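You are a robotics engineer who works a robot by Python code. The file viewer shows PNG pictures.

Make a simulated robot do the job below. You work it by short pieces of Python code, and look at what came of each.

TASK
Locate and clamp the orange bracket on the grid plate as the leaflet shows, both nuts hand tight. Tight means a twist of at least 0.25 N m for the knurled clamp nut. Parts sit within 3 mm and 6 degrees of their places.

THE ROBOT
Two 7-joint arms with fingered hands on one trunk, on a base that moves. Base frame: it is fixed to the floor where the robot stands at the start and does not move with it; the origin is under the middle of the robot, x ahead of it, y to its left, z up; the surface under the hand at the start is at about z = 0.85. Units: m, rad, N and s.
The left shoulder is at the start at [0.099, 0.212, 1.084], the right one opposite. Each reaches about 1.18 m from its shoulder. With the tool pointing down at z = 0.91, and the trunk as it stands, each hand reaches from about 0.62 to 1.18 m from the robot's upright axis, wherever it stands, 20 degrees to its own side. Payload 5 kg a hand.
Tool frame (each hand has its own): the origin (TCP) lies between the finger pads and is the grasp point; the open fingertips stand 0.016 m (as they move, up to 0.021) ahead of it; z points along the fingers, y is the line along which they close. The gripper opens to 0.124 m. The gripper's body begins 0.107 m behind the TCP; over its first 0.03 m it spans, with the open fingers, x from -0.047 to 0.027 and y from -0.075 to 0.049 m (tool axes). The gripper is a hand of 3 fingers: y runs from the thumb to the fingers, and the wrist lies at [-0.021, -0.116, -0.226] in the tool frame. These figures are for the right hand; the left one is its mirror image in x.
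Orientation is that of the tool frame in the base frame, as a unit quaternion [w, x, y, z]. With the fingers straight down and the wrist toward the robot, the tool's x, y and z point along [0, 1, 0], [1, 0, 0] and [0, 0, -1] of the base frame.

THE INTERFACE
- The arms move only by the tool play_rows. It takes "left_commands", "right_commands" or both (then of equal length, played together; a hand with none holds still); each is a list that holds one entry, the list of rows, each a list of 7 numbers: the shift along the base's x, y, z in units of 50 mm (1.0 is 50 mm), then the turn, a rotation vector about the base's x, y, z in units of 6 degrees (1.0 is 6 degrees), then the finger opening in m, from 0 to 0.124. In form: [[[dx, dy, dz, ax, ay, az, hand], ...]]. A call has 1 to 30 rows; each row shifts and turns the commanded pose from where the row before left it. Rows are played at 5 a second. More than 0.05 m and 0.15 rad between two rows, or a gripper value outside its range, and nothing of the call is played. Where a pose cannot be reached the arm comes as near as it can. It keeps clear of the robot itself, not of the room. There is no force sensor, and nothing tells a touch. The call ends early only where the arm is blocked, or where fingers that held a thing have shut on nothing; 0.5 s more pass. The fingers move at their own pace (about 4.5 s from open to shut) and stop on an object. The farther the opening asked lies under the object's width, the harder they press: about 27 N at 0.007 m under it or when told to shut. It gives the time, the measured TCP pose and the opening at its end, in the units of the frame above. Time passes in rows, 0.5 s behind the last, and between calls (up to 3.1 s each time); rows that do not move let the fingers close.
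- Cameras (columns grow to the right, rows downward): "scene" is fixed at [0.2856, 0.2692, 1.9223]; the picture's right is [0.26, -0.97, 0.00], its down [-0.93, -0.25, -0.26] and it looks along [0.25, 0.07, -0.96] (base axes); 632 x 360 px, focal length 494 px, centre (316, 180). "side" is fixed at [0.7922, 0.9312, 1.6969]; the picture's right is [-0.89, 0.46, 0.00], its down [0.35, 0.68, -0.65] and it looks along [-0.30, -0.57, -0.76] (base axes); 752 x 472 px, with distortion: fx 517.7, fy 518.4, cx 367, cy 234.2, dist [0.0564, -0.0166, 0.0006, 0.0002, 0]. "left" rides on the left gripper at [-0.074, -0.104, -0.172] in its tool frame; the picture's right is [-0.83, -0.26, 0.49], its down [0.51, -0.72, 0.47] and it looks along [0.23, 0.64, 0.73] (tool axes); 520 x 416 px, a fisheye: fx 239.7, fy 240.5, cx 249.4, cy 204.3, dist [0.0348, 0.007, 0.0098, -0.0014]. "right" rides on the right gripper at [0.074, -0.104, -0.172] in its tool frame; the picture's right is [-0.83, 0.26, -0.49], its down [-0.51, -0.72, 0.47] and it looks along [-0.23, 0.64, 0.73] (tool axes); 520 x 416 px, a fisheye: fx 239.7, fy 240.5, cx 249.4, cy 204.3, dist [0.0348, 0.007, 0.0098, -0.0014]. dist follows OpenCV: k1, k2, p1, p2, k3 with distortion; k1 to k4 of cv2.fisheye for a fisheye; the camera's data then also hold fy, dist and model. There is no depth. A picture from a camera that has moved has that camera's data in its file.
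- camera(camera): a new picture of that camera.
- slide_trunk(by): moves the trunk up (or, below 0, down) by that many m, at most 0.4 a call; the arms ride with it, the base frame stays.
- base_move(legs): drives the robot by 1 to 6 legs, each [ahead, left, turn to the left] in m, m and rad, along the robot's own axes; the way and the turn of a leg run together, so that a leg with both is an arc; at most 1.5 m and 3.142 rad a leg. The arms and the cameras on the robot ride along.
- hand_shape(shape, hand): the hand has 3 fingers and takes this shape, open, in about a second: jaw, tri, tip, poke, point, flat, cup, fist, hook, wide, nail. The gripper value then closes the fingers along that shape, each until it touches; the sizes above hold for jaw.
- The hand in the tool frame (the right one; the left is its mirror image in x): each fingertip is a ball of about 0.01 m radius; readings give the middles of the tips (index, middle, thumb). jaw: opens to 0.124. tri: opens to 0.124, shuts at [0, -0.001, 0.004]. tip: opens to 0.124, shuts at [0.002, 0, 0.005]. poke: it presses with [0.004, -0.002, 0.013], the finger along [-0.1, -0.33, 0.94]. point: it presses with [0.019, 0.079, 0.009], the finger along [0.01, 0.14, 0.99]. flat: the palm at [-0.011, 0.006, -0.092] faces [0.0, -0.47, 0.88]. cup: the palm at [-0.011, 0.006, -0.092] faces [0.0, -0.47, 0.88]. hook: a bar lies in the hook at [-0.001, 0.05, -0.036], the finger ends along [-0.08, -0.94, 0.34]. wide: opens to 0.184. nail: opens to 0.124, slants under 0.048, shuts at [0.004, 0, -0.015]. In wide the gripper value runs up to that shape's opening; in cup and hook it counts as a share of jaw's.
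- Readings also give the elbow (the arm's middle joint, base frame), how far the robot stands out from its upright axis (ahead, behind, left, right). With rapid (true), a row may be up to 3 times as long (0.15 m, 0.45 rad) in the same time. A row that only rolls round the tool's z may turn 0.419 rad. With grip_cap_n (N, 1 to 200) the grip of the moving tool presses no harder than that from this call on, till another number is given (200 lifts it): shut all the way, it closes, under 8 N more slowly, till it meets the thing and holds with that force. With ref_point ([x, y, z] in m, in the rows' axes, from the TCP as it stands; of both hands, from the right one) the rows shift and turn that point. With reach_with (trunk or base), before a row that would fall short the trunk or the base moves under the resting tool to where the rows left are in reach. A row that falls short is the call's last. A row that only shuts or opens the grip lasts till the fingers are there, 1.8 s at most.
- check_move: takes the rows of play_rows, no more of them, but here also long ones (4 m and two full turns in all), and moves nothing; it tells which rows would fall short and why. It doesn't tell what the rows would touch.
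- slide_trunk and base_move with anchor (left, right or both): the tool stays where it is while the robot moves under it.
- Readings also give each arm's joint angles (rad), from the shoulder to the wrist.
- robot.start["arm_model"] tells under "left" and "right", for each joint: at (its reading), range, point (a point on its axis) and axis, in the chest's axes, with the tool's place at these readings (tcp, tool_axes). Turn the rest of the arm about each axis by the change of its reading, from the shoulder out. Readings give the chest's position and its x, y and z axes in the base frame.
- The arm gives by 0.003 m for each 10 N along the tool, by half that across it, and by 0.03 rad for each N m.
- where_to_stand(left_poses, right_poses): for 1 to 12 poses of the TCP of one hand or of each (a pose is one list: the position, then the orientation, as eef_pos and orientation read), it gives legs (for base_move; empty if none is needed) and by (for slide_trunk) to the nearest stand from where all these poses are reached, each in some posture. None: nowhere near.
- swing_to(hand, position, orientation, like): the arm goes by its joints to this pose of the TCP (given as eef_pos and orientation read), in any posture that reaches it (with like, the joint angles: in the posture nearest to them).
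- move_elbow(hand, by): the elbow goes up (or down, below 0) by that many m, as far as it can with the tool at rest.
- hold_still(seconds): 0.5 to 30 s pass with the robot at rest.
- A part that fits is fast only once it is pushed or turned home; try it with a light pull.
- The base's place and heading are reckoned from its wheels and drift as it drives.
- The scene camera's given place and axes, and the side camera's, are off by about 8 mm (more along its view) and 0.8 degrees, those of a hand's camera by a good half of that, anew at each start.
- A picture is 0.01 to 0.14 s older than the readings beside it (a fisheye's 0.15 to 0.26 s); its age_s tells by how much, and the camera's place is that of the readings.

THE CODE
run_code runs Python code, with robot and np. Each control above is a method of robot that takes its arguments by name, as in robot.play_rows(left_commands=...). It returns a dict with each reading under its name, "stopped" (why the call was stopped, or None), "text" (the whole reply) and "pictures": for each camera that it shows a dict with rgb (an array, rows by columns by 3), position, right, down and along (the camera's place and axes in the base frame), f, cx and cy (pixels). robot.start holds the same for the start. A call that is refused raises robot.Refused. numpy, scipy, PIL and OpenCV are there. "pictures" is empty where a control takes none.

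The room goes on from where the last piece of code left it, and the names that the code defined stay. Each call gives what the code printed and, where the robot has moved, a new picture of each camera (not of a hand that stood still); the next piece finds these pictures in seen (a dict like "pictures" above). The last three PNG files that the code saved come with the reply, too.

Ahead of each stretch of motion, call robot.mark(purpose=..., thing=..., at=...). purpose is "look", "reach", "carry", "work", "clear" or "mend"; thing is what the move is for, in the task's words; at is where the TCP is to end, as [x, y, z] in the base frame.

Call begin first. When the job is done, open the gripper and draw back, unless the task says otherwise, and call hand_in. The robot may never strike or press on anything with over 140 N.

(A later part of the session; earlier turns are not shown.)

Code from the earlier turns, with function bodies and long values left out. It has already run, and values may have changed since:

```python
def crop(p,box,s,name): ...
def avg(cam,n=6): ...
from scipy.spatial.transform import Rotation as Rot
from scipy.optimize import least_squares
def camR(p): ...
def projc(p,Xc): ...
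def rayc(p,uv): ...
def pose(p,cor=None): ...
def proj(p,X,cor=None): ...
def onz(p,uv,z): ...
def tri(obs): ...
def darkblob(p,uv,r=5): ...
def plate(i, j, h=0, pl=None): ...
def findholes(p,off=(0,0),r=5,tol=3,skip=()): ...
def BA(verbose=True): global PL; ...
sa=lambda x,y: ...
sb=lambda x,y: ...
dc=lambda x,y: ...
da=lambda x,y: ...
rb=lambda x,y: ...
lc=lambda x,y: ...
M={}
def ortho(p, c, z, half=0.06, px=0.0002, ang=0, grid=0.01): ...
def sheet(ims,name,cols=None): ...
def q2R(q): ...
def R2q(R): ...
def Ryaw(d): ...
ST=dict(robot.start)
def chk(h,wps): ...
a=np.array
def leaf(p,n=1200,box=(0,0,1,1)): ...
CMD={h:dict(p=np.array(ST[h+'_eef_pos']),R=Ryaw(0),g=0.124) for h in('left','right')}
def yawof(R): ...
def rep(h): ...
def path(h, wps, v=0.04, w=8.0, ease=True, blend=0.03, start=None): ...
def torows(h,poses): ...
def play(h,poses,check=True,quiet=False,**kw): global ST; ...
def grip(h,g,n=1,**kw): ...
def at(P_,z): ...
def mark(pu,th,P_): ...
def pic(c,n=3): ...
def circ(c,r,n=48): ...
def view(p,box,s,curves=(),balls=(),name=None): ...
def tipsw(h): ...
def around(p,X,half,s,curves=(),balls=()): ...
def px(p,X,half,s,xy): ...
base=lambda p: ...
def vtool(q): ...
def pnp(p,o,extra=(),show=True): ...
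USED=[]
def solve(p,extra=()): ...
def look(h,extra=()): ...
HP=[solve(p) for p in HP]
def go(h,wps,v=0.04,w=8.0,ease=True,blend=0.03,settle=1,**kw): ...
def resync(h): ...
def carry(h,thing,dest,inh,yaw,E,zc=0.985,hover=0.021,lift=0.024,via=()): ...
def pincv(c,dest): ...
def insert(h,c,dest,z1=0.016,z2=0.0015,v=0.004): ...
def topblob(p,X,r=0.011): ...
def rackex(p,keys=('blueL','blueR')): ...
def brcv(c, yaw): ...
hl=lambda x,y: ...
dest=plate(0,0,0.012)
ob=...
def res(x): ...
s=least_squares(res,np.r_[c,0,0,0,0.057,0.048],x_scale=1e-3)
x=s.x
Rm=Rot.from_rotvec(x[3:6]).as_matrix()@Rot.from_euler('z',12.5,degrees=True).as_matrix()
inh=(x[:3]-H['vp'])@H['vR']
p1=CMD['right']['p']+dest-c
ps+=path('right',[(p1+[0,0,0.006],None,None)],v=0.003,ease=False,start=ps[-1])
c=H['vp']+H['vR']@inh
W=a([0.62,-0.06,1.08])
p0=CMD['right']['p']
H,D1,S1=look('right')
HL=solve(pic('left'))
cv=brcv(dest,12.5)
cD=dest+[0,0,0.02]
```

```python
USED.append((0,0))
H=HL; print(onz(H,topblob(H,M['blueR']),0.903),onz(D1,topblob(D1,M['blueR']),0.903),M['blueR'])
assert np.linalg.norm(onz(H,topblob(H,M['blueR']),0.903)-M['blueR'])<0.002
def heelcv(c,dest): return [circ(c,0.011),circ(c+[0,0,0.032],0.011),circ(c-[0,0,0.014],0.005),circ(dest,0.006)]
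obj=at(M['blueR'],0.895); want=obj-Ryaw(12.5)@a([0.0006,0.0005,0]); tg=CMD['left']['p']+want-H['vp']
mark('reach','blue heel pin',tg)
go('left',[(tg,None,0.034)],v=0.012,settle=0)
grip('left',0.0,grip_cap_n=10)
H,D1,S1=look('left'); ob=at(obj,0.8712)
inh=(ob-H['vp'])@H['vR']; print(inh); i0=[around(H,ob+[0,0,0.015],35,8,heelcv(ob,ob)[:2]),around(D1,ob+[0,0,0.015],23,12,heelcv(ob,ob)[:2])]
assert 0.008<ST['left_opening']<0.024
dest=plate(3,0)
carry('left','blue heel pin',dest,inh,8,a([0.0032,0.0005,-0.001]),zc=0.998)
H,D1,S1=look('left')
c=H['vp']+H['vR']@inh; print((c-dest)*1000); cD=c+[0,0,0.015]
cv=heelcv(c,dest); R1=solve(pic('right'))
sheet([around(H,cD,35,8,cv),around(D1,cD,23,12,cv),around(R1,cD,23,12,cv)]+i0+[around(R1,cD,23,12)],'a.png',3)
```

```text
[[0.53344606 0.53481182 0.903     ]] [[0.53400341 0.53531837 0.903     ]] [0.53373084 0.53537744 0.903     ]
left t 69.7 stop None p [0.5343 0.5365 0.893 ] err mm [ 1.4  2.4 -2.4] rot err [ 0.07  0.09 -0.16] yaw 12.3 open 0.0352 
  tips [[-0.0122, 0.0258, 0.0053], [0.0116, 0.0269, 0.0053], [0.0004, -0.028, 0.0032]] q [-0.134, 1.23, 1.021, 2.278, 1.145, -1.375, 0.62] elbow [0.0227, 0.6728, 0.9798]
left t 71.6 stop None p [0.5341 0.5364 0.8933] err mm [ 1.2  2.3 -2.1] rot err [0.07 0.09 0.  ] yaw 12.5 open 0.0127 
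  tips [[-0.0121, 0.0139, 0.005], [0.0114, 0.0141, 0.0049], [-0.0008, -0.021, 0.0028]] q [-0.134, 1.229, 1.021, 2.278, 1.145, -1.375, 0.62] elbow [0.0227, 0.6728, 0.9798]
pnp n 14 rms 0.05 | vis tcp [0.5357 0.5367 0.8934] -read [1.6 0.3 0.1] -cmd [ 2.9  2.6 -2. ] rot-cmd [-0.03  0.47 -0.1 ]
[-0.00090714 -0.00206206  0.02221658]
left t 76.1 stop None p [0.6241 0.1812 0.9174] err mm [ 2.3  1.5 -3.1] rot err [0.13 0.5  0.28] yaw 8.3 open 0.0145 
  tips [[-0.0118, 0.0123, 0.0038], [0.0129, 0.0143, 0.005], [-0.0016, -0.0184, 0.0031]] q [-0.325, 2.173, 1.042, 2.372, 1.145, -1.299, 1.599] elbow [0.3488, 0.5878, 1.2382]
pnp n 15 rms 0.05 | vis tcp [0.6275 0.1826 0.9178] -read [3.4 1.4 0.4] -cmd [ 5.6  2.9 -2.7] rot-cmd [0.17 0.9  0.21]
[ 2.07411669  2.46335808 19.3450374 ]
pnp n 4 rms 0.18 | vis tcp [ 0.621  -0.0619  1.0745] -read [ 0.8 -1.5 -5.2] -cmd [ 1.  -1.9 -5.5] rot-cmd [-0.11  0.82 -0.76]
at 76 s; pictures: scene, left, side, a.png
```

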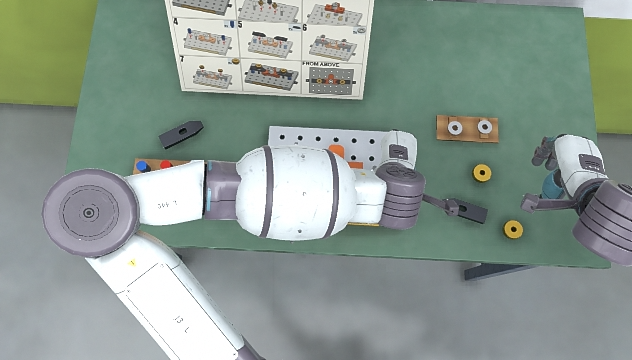

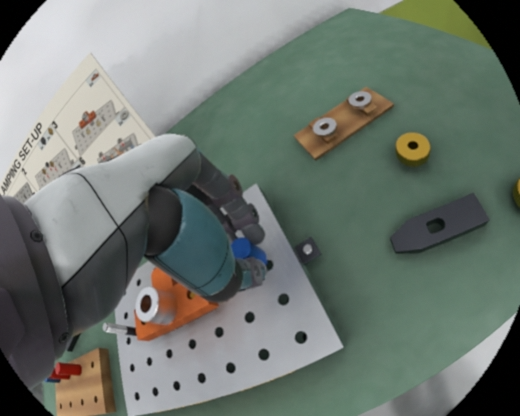

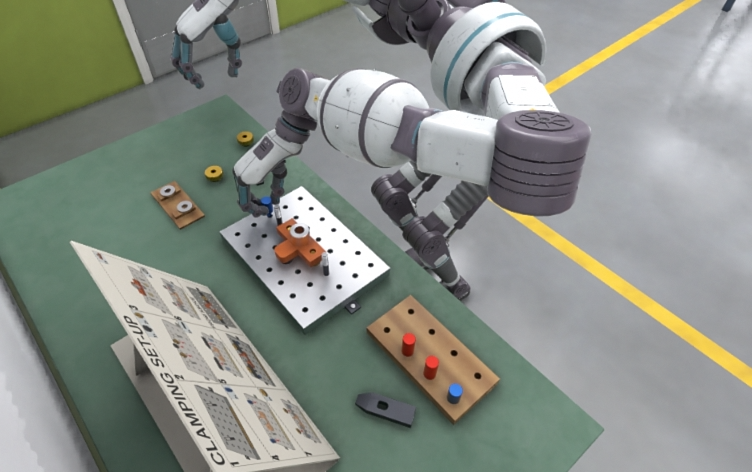

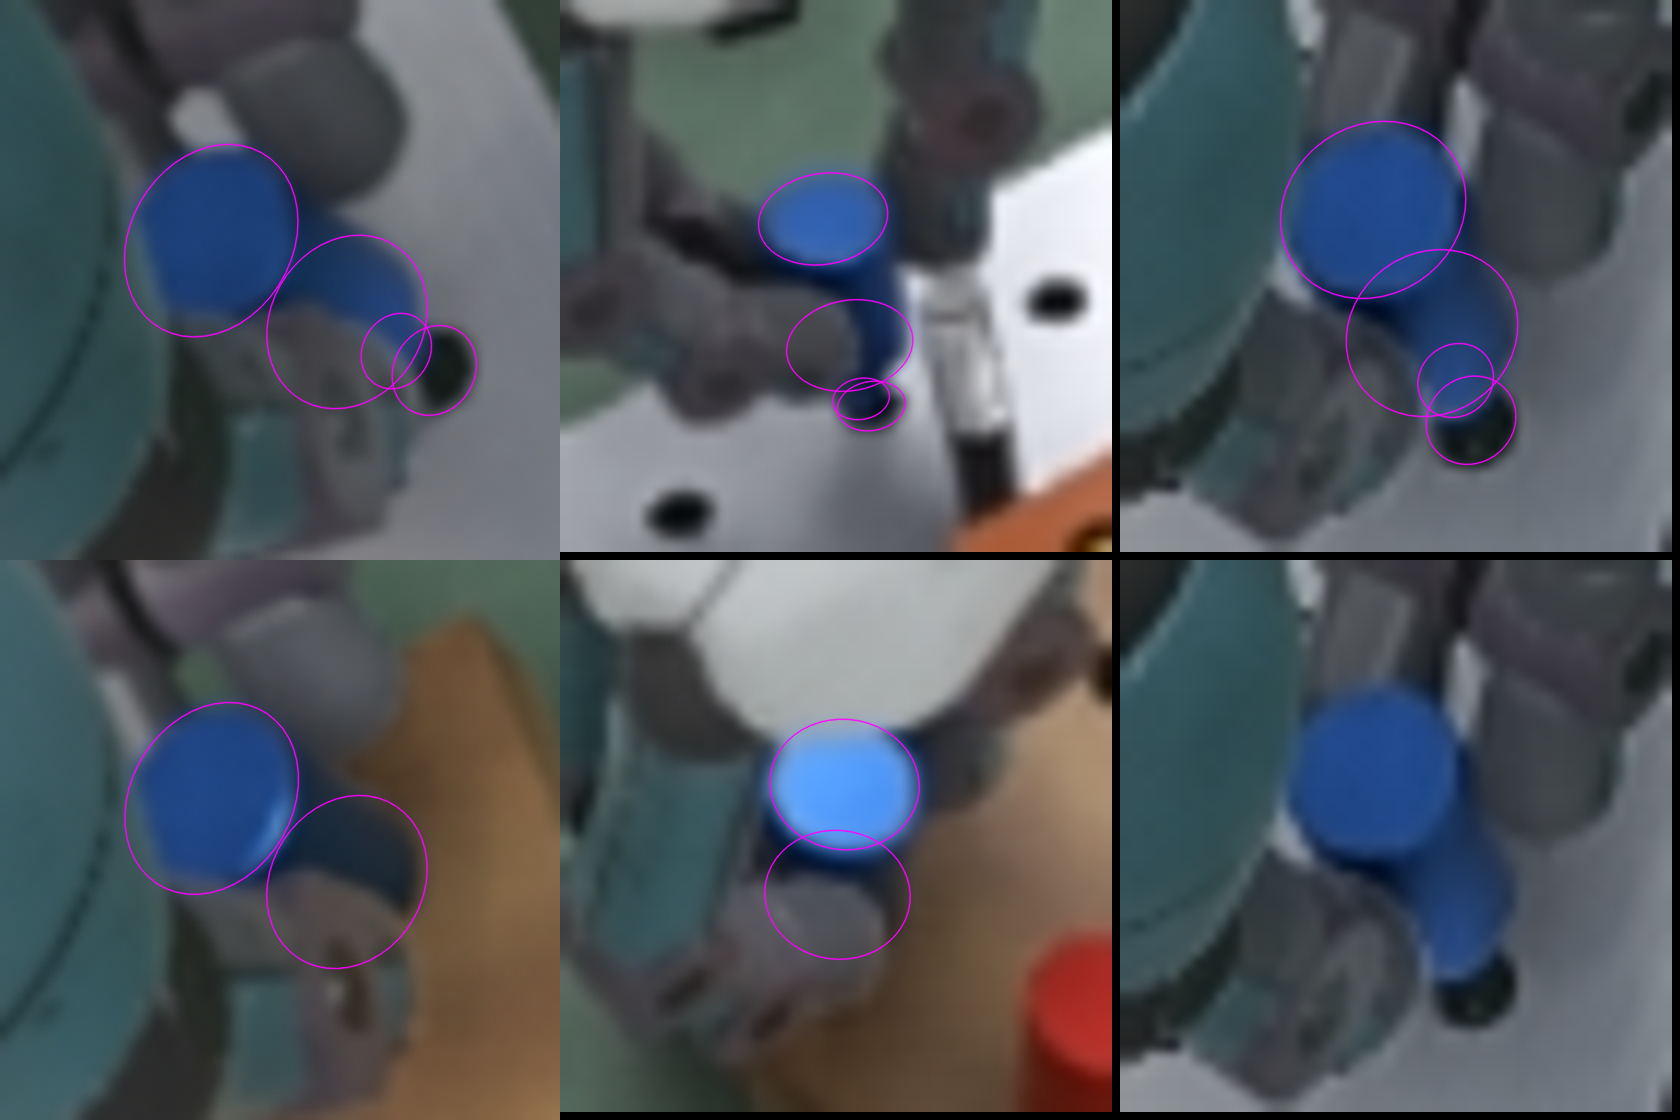

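```python
insert('left',c+[-0.0002,0.0002,0],dest,z1=0.017,z2=0.0008)
H,D1,S1=look('left')
c=H['vp']+H['vR']@inh; print((c-dest)*1000); cD=dest+[0,0,0.015]
cv=heelcv(dest,dest)[:2]; R1=solve(pic('right'))
sheet([around(H,cD,35,8,cv),around(D1,cD,23,12,cv),around(R1,cD,23,12,cv)],'a.png',3)
```

```text
left t 77.9 stop None p [0.6206 0.1785 0.9001] err mm [ 0.6  1.4 -1.9] rot err [0.13 0.5  0.28] yaw 8.3 open 0.0147 
  tips [[-0.0125, 0.0127, 0.0054], [0.0129, 0.0143, 0.005], [0.0001, -0.0204, 0.0028]] q [-0.351, 2.183, 1.023, 2.382, 1.1, -1.29, 1.635] elbow [0.3562, 0.5873, 1.2324]
pnp n 14 rms 0.05 | vis tcp [0.625  0.1796 0.9011] -read [4.4 1.1 1. ] -cmd [ 5.   2.6 -0.8] rot-cmd [0.21 0.76 0.21]
[-0.32028099 -0.52256611  2.66918319]
pnp n 0 rms None | vis tcp [ 0.6208 -0.0611  1.0784] -read [ 0.3 -0.8 -1. ] -cmd [ 0.8 -1.1 -1.6] rot-cmd [-0.17  0.05 -0.11]
at 78 s; pictures: scene, left, side, a.png
```

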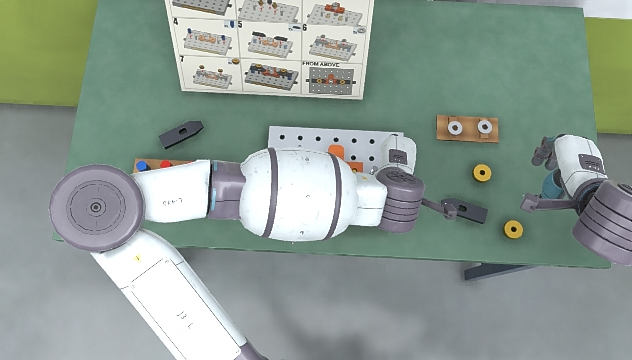

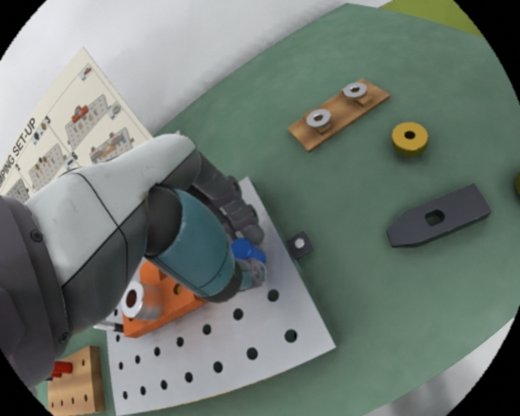

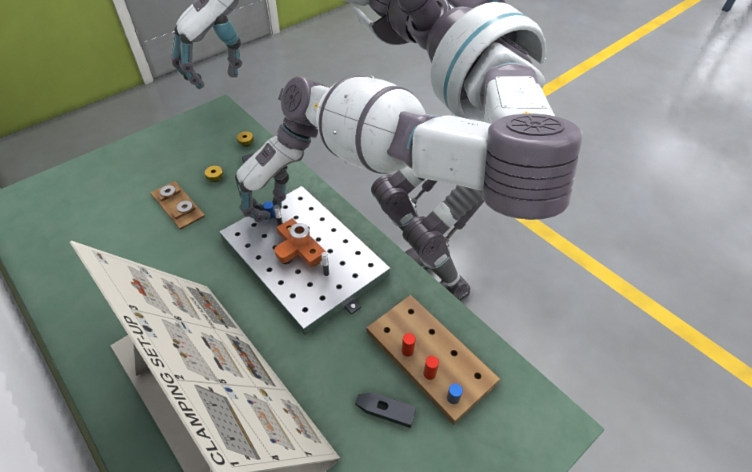

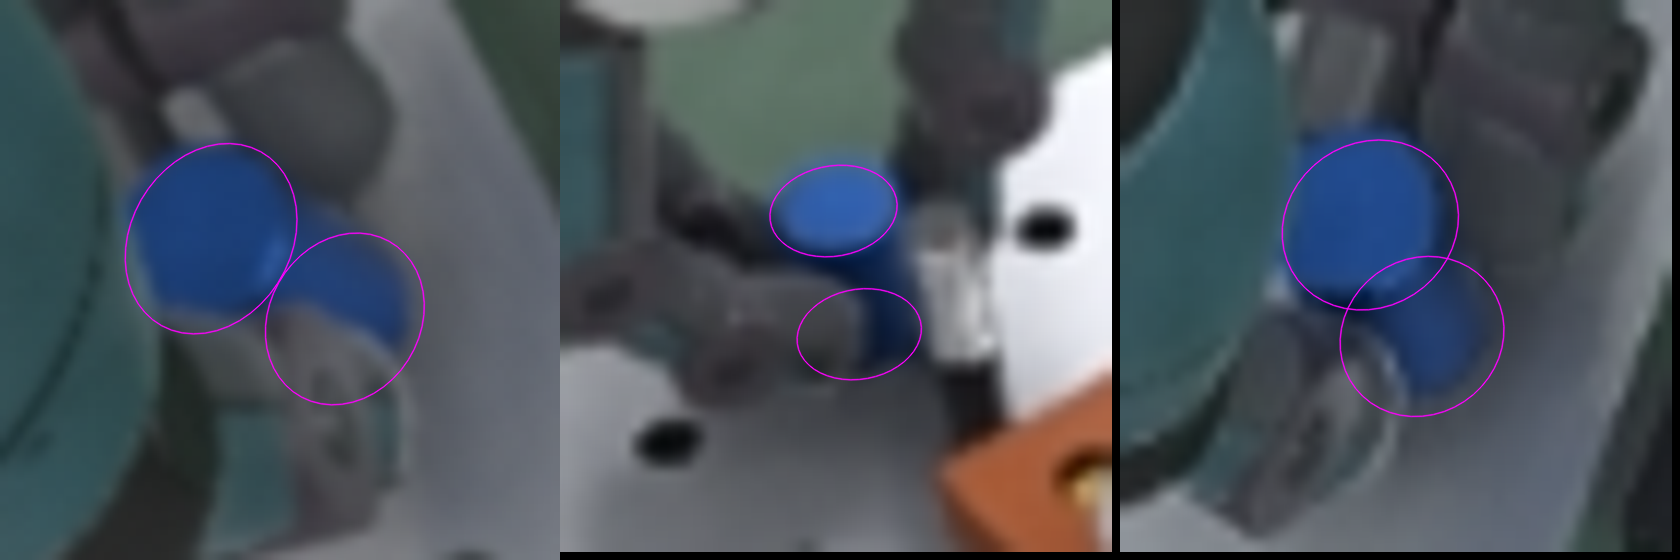

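```python
play('left',[dict(CMD['left'],p=CMD['left']['p']+[0.0002,0.0003,-0.002])],quiet=True)
mark('clear','blue heel pin',at(CMD['left']['p'],0.98))
grip('left',0.038)
USED.append((3,0))
tg=at(M['blueL'],0.895)-a([0.0015,0.0015,-0.0015]); p0=CMD['left']['p']
mark('reach','blue heel pin',tg)
go('left',[(at(p0,0.98),None,0.038),(at(tg,0.98),12.5,None),(tg+[0,0,0.024],None,None)],settle=2)
H,D1,S1=look('left'); H=solve(H,rackex(H,())); HP[-1]=H
ob=at(M['blueL'],0.8712)
sheet([around(S1,cD,23,12,cv),around(D1,cD,23,12,cv),around(H,ob,56,5,heelcv(ob,ob)[:2]),around(D1,ob,35,8,heelcv(ob,ob)[:2],tipsw('left'))],'a.png',2)
```

```text
left t 79.9 stop None p [0.6213 0.1776 0.8985] err mm [ 1.1  0.2 -1.5] rot err [0.13 0.5  0.28] yaw 8.3 open 0.0382 
  tips [[-0.0126, 0.0281, 0.0057], [0.0135, 0.0293, 0.0049], [0.0001, -0.0299, 0.0032]] q [-0.353, 2.183, 1.021, 2.382, 1.096, -1.288, 1.637] elbow [0.3598, 0.586, 1.2356]
left t 84.2 stop None p [0.4963 0.6936 0.919 ] err mm [-0.3 -0.9 -1.5] rot err [ 0.02 -0.16 -0.16] yaw 12.3 open 0.0386 
  tips [[-0.0126, 0.0281, 0.0057], [0.0135, 0.0293, 0.0049], [0.0001, -0.0299, 0.0032]] q [-0.075, 1.105, 1.173, 2.002, 1.265, -1.44, 0.187] elbow [-0.0112, 0.6537, 0.9355]
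pnp n 9 rms 0.04 | vis tcp [0.4983 0.6948 0.9179] -read [ 2.   1.2 -1.1] -cmd [ 1.6  0.3 -2.6] rot-cmd [-0.18  0.19 -0.17]
pnp n 9 rms 0.04 | vis tcp [0.4982 0.6952 0.9185] -read [ 1.9  1.6 -0.5] -cmd [ 1.6  0.7 -2. ] rot-cmd [-0.18  0.26 -0.22]
at 84 s; pictures: scene, left, side, a.png
```

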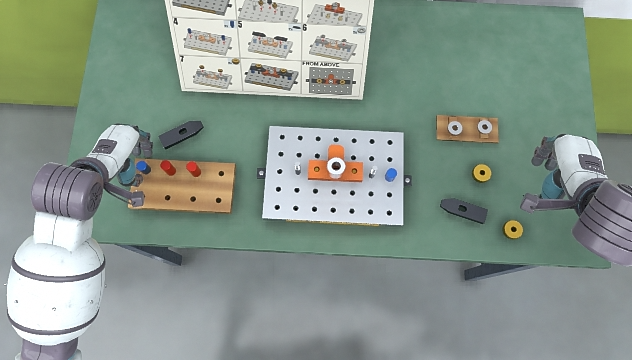

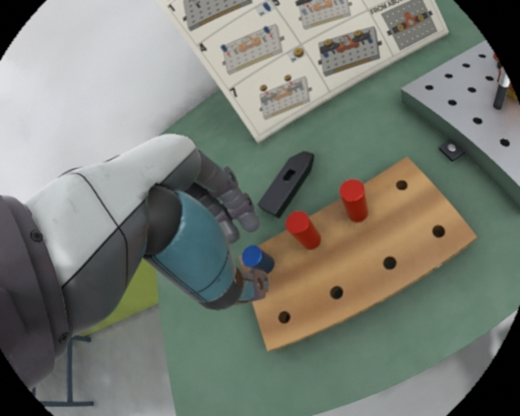

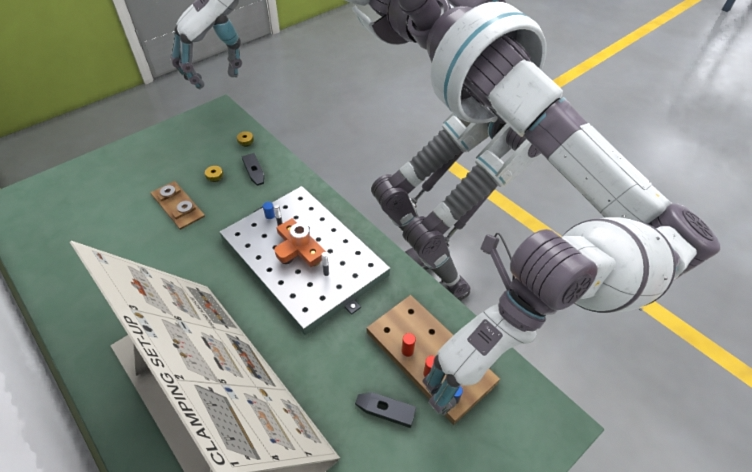

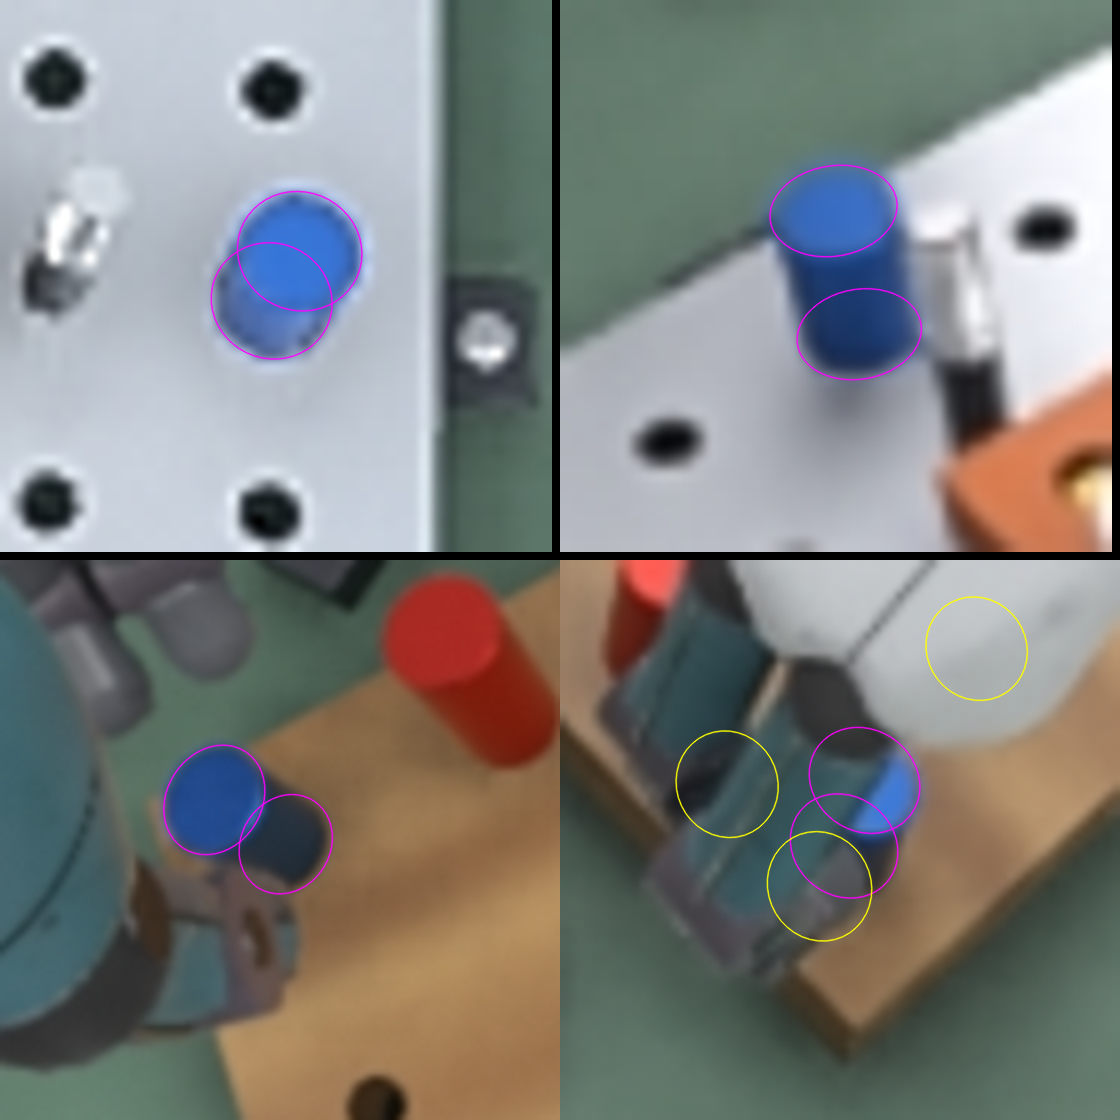

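```python
obj=at(M['blueL'],0.895); want=obj-Ryaw(12.5)@a([0.0006,0.0005,0]); tg=CMD['left']['p']+want-H['vp']
go('left',[(tg,None,0.032)],v=0.012,settle=0)
grip('left',0.0,grip_cap_n=10)
H,D1,S1=look('left'); H=solve(H,rackex(H,())); HP[-1]=H; ob=at(obj,0.8712)
inh=(ob-H['vp'])@H['vR']; print(inh); i0=[around(H,ob+[0,0,0.015],35,8,heelcv(ob,ob)[:2])]
assert 0.008<ST['left_opening']<0.024
dest=plate(-3,0)
carry('left','blue heel pin',dest,inh,8,a([0.0028,0.0012,-0.0015]),zc=0.972)
H,D1,S1=look('left')
c=H['vp']+H['vR']@inh; print((c-dest)*1000); cD=c+[0,0,0.015]
cv=heelcv(c,dest)
sheet([around(H,cD,35,8,cv),around(D1,cD,23,12,cv)]+i0,'a.png',3)
```

```text
left t 85.5 stop None p [0.4978 0.6951 0.8942] err mm [ 1.6  0.5 -2.8] rot err [ 0.02 -0.16 -0.16] yaw 12.3 open 0.0326 
  tips [[-0.0112, 0.0267, 0.005], [0.0126, 0.025, 0.0037], [-0.0007, -0.0256, 0.0027]] q [-0.08, 1.082, 1.138, 2.007, 1.244, -1.401, 0.182] elbow [-0.0174, 0.6501, 0.9266]
left t 87.1 stop None p [0.4978 0.6952 0.8941] err mm [ 1.6  0.6 -2.9] rot err [ 0.02 -0.16  0.  ] yaw 12.5 open 0.015 
  tips [[-0.0121, 0.0139, 0.0059], [0.0113, 0.0182, 0.0047], [-0.0014, -0.0169, 0.0027]] q [-0.08, 1.082, 1.138, 2.007, 1.243, -1.401, 0.182] elbow [-0.0174, 0.6501, 0.9266]
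pnp n 6 rms 0.03 | vis tcp [0.4987 0.6942 0.8946] -read [ 0.9 -1.   0.5] -cmd [ 2.6 -0.4 -2.5] rot-cmd [-0.11  0.07 -0.12]
pnp n 6 rms 0.05 | vis tcp [0.4986 0.6948 0.8953] -read [ 0.8 -0.4  1.2] -cmd [ 2.4  0.3 -1.8] rot-cmd [-0.1   0.15 -0.19]
[ 1.23756050e-03 -9.35763272e-05  2.40882949e-02]
left t 90.9 stop None p [0.569  0.411  0.9232] err mm [0.4 0.1 0.3] rot err [0.15 0.17 0.19] yaw 8.2 open 0.0137 
  tips [[-0.0117, 0.0127, 0.0037], [0.0132, 0.0168, 0.006], [-0.0001, -0.0164, 0.0022]] q [-0.124, 1.51, 0.951, 2.375, 1.169, -1.339, 0.925] elbow [0.1147, 0.6894, 1.0694]
pnp n 20 rms 0.08 | vis tcp [0.5721 0.4116 0.9221] -read [ 3.1  0.6 -1.1] -cmd [ 3.4  0.7 -0.8] rot-cmd [-0.01  0.54  0.09]
[ 0.38470155 -0.50784412 21.70693609]
at 91 s; pictures: scene, left, side, a.png
```

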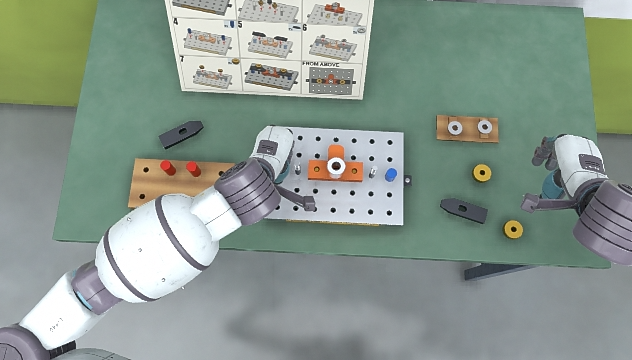

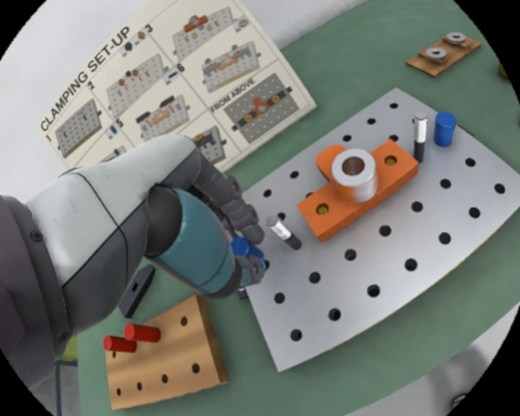

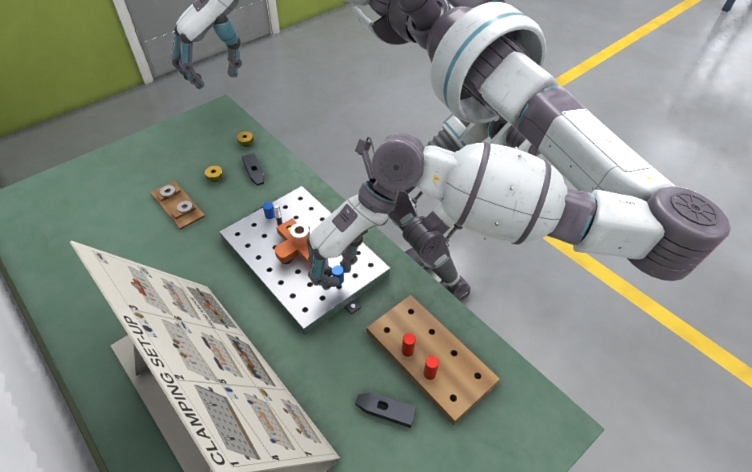

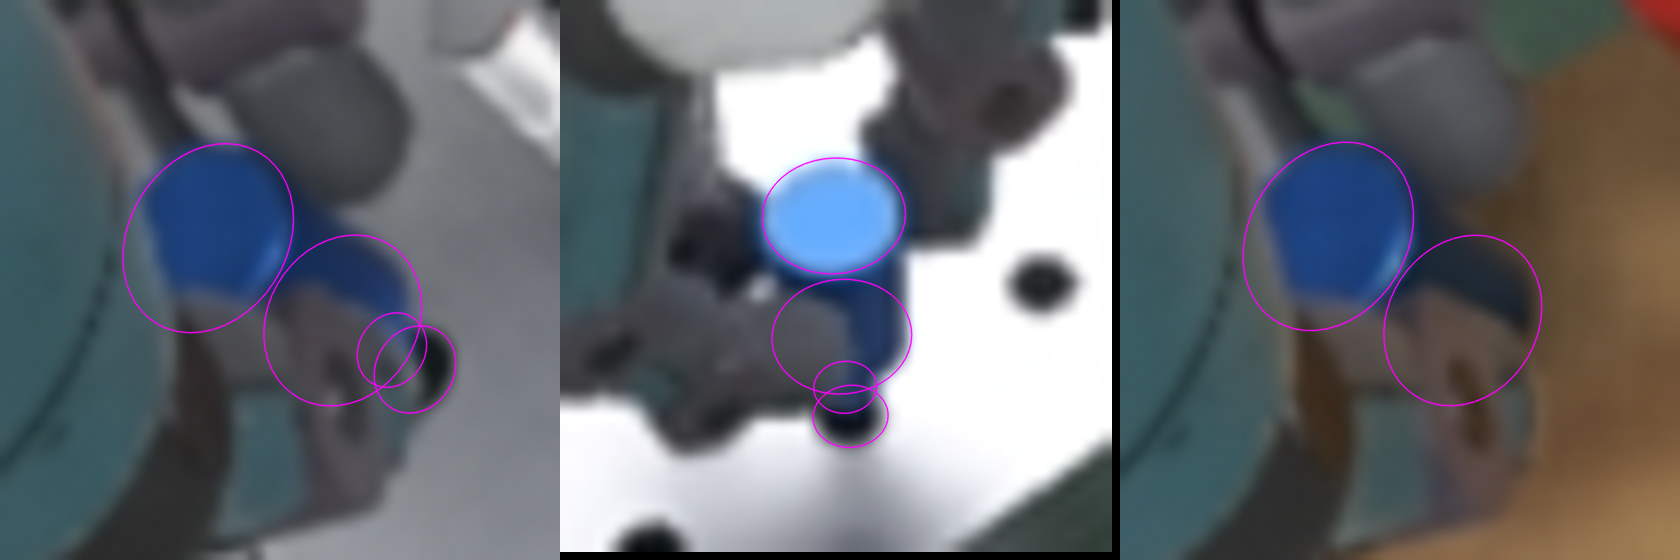

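```python
insert('left',c+[0.0002,0.0002,0],dest,z1=0.017,z2=0.0005)
H,D1,S1=look('left')
c=H['vp']+H['vR']@inh; print((c-dest)*1000); cD=dest+[0,0,0.015]
cv=heelcv(dest,dest)[:2]
def studcv(i,top=0.062): return [circ(plate(i,0,top),0.006),circ(plate(i,0,0),0.005),a([plate(i,0,0),plate(i,0,top)])]
sheet([around(H,cD,35,8,cv),around(D1,cD,23,12,cv),around(H,plate(2,0,0.04),35,8,studcv(2)),around(HP[3],plate(2,0,0.04),35,8,studcv(2)),around(HP[0],plate(-2,0,0.04),35,8,studcv(-2)),around(HL,plate(-2,0,0.04),35,8,studcv(-2))],'a.png',3)
def strapcv(c,ang,t=0.012):
    # c: slot centre on the underside, ang: heading of the nose
    Rz=Rot.from_euler('z',ang,degrees=True).as_matrix() if np.isscalar(ang) else ang
    o=a([[-.052,.016],[.024,.016],[.048,.008],[.048,-.008],[.024,-.016],[-.052,-.016],[-.052,.016]])
    tt=np.linspace(-np.pi/2,np.pi/2,12); sl=np.r_[np.c_[0.003+0.0065*np.cos(tt),0.0065*np.sin(tt)],np.c_[-0.003-0.0065*np.cos(tt),-0.0065*np.sin(tt)]]; sl=np.r_[sl,sl[:1]]
    top=a([[.024,.016],[-.052,.016],[-.052,-.016],[.024,-.016]])
    return [c+x@Rz.T for x in (np.c_[o,np.zeros(len(o))],np.c_[top,np.full(4,t)],np.c_[sl,np.full(len(sl),t)])]
SL=a([0.6071,0.6511,0.851]); aL=-46.5; SR=a([0.6003,0.0085,0.851]); aR=85.8
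print([(i,base(p),p['vp'].round(3)) for i,p in enumerate(HP)][-12:])
HRw=[p for p in HP if base(p)=='right'][-1]
sheet([around(HP[-4],SL,45,7,strapcv(SL,aL)),around(D1,SL,35,9,strapcv(SL,aL)),around(S1,SL,26,12,strapcv(SL,aL)),around(HP[-5],SR,63,5,strapcv(SR,aR)),around(HRw,SR,39,8,strapcv(SR,aR)),around(S1,SR,26,12,strapcv(SR,aR))],'b.png',3)
```

```text
left t 92.7 stop None p [0.5698 0.4101 0.9   ] err mm [ 1.7 -1.1 -1.7] rot err [0.08 0.09 0.19] yaw 8.2 open 0.0138 
  tips [[-0.0117, 0.0127, 0.0037], [0.0133, 0.0178, 0.0049], [-0.0001, -0.0164, 0.0022]] q [-0.145, 1.501, 0.916, 2.381, 1.124, -1.306, 0.939] elbow [0.1089, 0.6916, 1.0679]
pnp n 20 rms 0.12 | vis tcp [0.572  0.4119 0.901 ] -read [2.2 1.8 1. ] -cmd [ 3.9  0.6 -0.7] rot-cmd [-0.08  0.52  0.1 ]
[ 0.31844056 -0.29940828  0.62474257]
[(22, 'right', array([0.877, 0.125, 0.89 ])), (23, 'right', array([0.598, 0.295, 0.95 ])), (24, 'right', array([0.598, 0.297, 0.934])), (25, 'right', array([0.597, 0.297, 0.928])), (26, 'right', array([ 0.621, -0.063,  1.077])), (27, 'left', array([0.536, 0.537, 0.893])), (28, 'left', array([0.627, 0.183, 0.918])), (29, 'left', array([0.625, 0.18 , 0.901])), (30, 'left', array([0.498, 0.695, 0.918])), (31, 'left', array([0.499, 0.695, 0.895])), (32, 'left', array([0.572, 0.412, 0.922])), (33, 'left', array([0.572, 0.412, 0.901]))]
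at 93 s; pictures: scene, left, side, a.png, b.png
```

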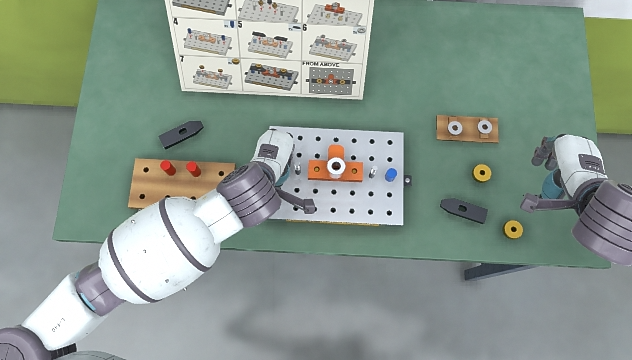

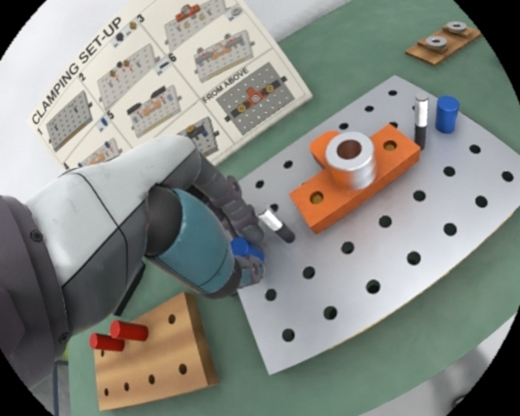

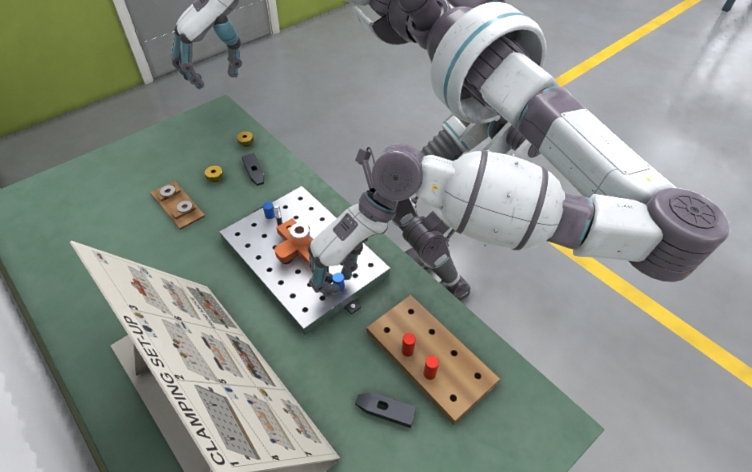

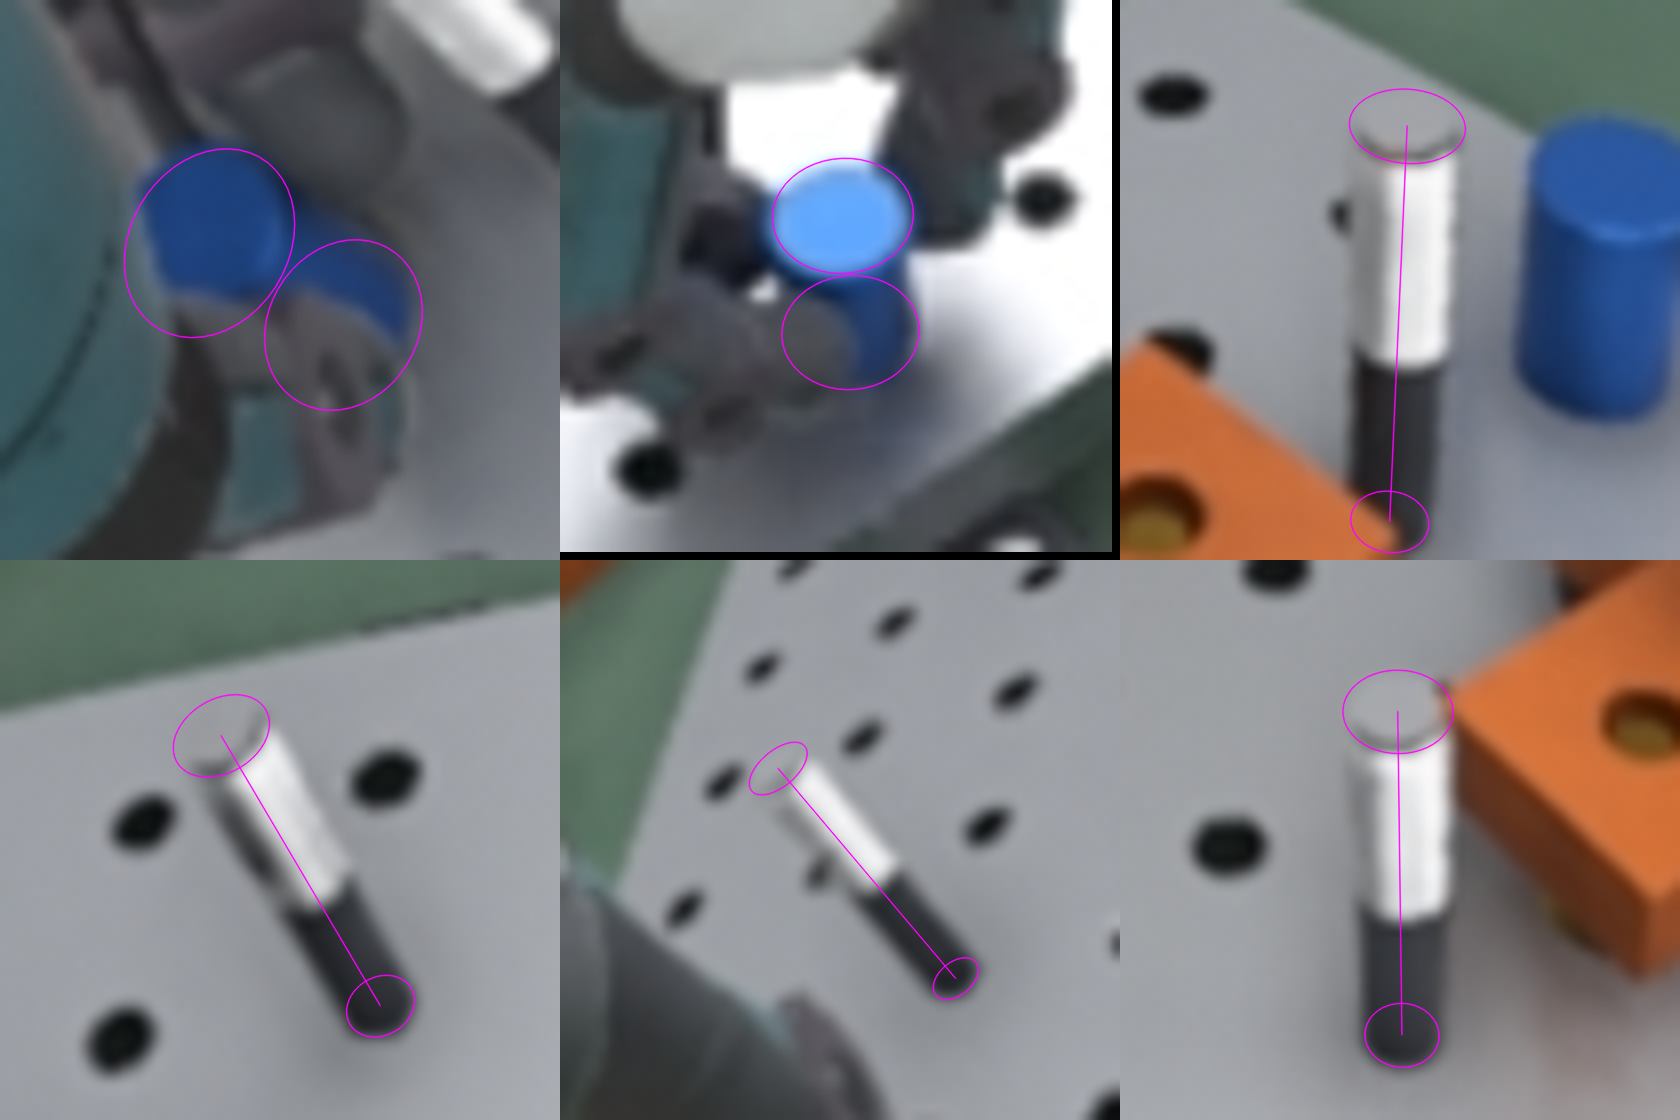

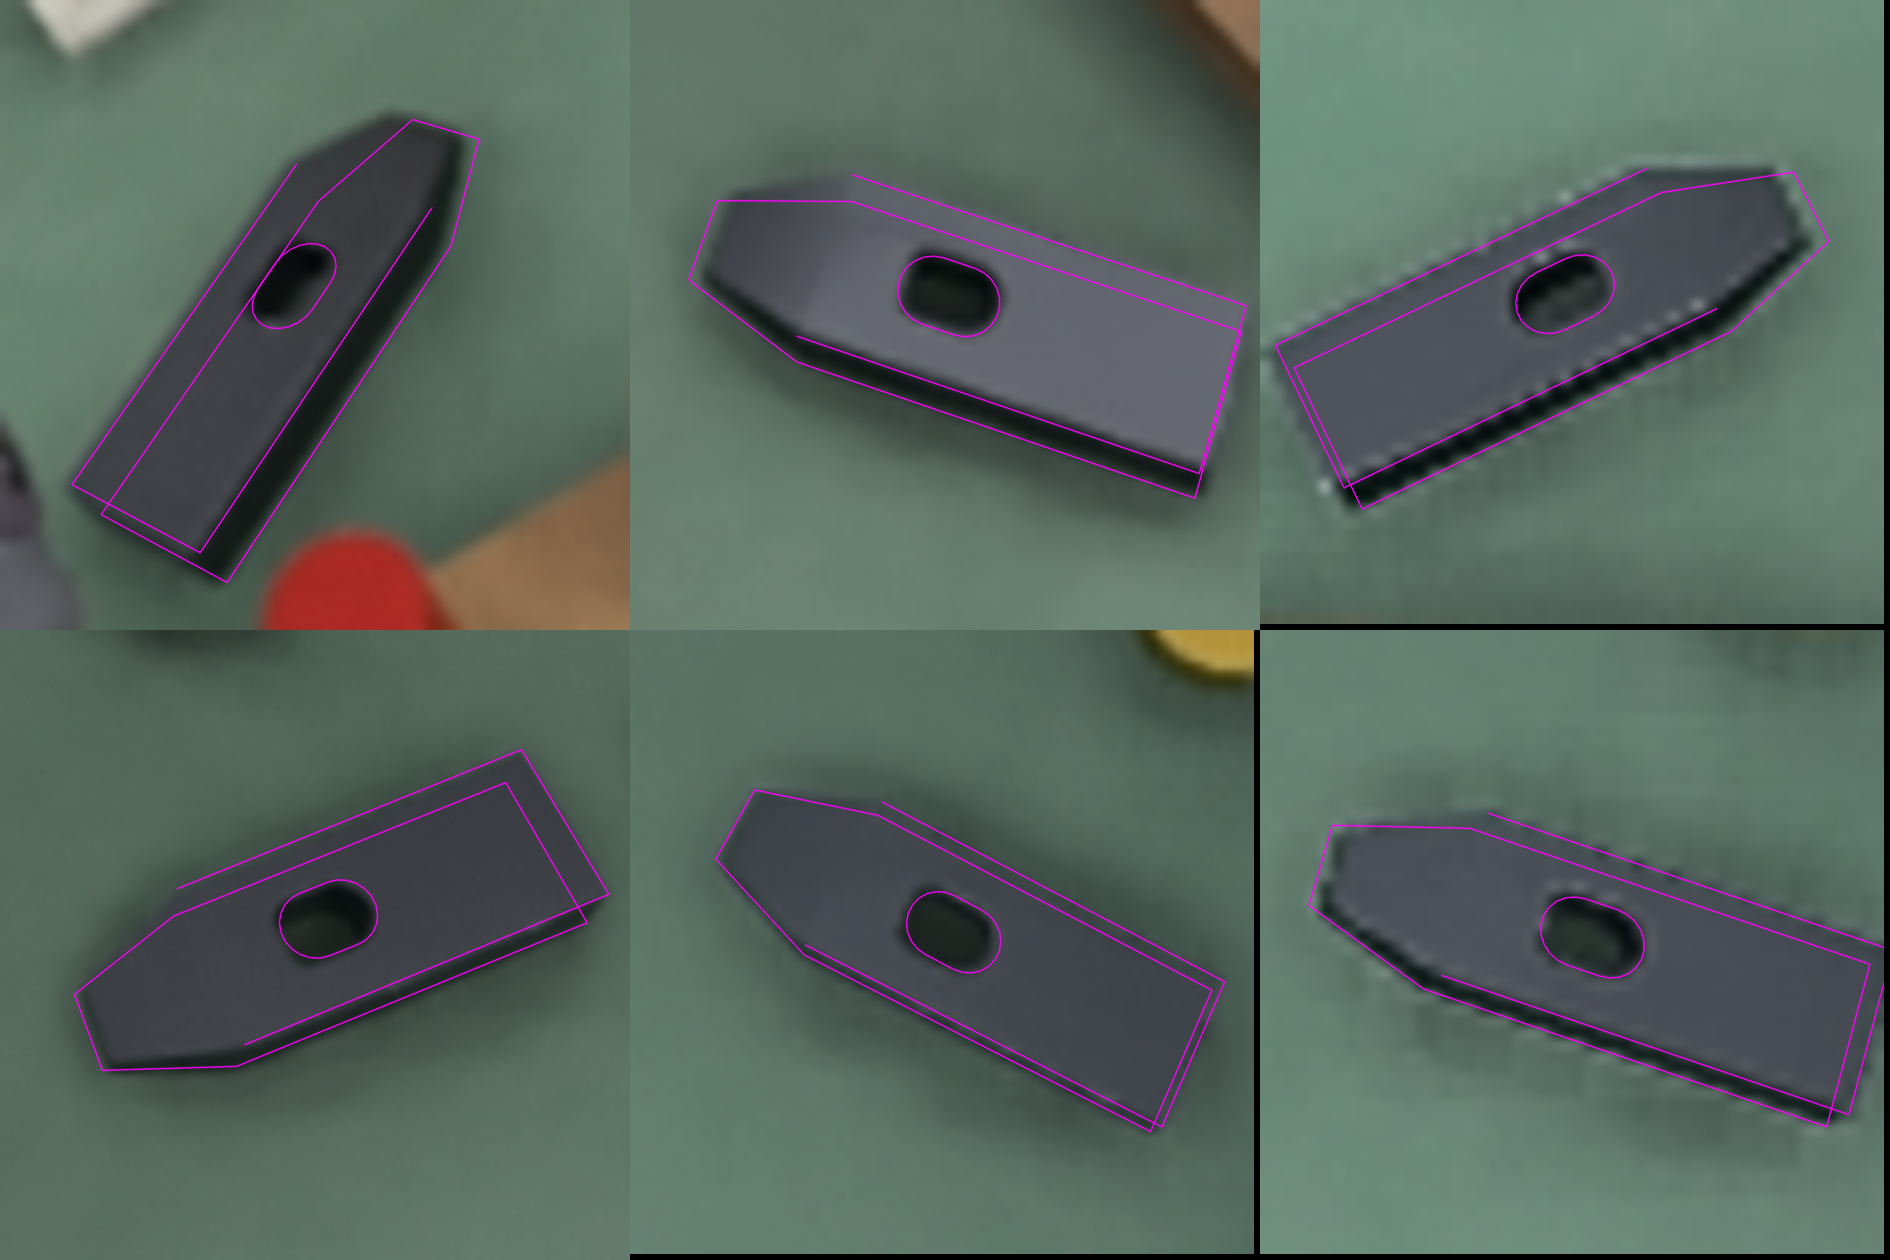

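```python
mark('clear','blue heel pin',at(CMD['left']['p'],0.95))
grip('left',0.038)
USED.append((-3,0))
def strapcv(c,ang,t=0.012):
    Rz=Rot.from_euler('z',ang,degrees=True).as_matrix() if np.isscalar(ang) else ang
    o=a([[-.052,.016],[.024,.016],[.047,.008],[.047,-.008],[.024,-.016],[-.052,-.016],[-.052,.016]])
    tt=np.linspace(-np.pi/2,np.pi/2,12); sl=np.r_[np.c_[0.003+0.007*np.cos(tt),0.007*np.sin(tt)],np.c_[-0.003-0.007*np.cos(tt),-0.007*np.sin(tt)]]; sl=np.r_[sl,sl[:1]]
    top=a([[.024,.016],[-.052,.016],[-.052,-.016],[.024,-.016]])
    return [c+x@Rz.T for x in (np.c_[o,np.zeros(len(o))],np.c_[top,np.full(4,t)],np.c_[sl,np.full(len(sl),t)])]
SL=a([0.6068,0.6516,0.851]); SR=a([0.6001,0.0090,0.851])
want=at(SL,0.8662)-Ryaw(43.5)@a([-0.004,-0.001,0]); tg=want-a([0.002,0.001,-0.002]); p0=CMD['left']['p']
mark('reach','strap clamp',tg)
go('left',[(at(p0,0.96),None,0.048),(at(tg,0.96),43.5,None),(tg+[0,0,0.02],None,None)],settle=2)
H,D1,S1=look('left'); H=solve(H,rackex(H,())); HP[-1]=H
sheet([around(S1,cD,23,12,cv),around(D1,cD,23,12,cv),around(H,SL,70,4,strapcv(SL,aL)),around(D1,SL,35,8,strapcv(SL,aL),tipsw('left'))],'a.png',2)
```

```text
left t 94.2 stop None p [0.5697 0.4103 0.9   ] err mm [ 1.6 -0.9 -1.7] rot err [0.15 0.17 0.19] yaw 8.2 open 0.0386 
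  tips [[-0.0116, 0.0277, 0.0046], [0.0122, 0.0294, 0.0046], [0.0005, -0.029, 0.0027]] q [-0.145, 1.501, 0.916, 2.381, 1.122, -1.306, 0.939] elbow [0.1089, 0.6916, 1.0679]
left t 97.1 stop None p [0.6047 0.6546 0.8883] err mm [1.9 0.4 0.1] rot err [0.14 0.32 0.24] yaw 43.7 open 0.0448 
  tips [[-0.0111, 0.0336, 0.0044], [0.0116, 0.0343, 0.0043], [0.0003, -0.0336, 0.004]] q [-0.183, 1.419, 0.96, 2.005, 0.97, -1.426, 1.066] elbow [0.0858, 0.6913, 1.0389]
pnp n 0 rms None | vis tcp [0.6029 0.6541 0.8883] -read [-1.8 -0.5 -0. ] -cmd [ 0.2 -0.1  0.1] rot-cmd [0.08 0.18 0.32]
pnp n 0 rms None | vis tcp [0.6029 0.6541 0.8883] -read [-1.8 -0.5 -0. ] -cmd [ 0.2 -0.1  0.1] rot-cmd [0.08 0.18 0.32]
at 97 s; pictures: scene, left, side, a.png
```

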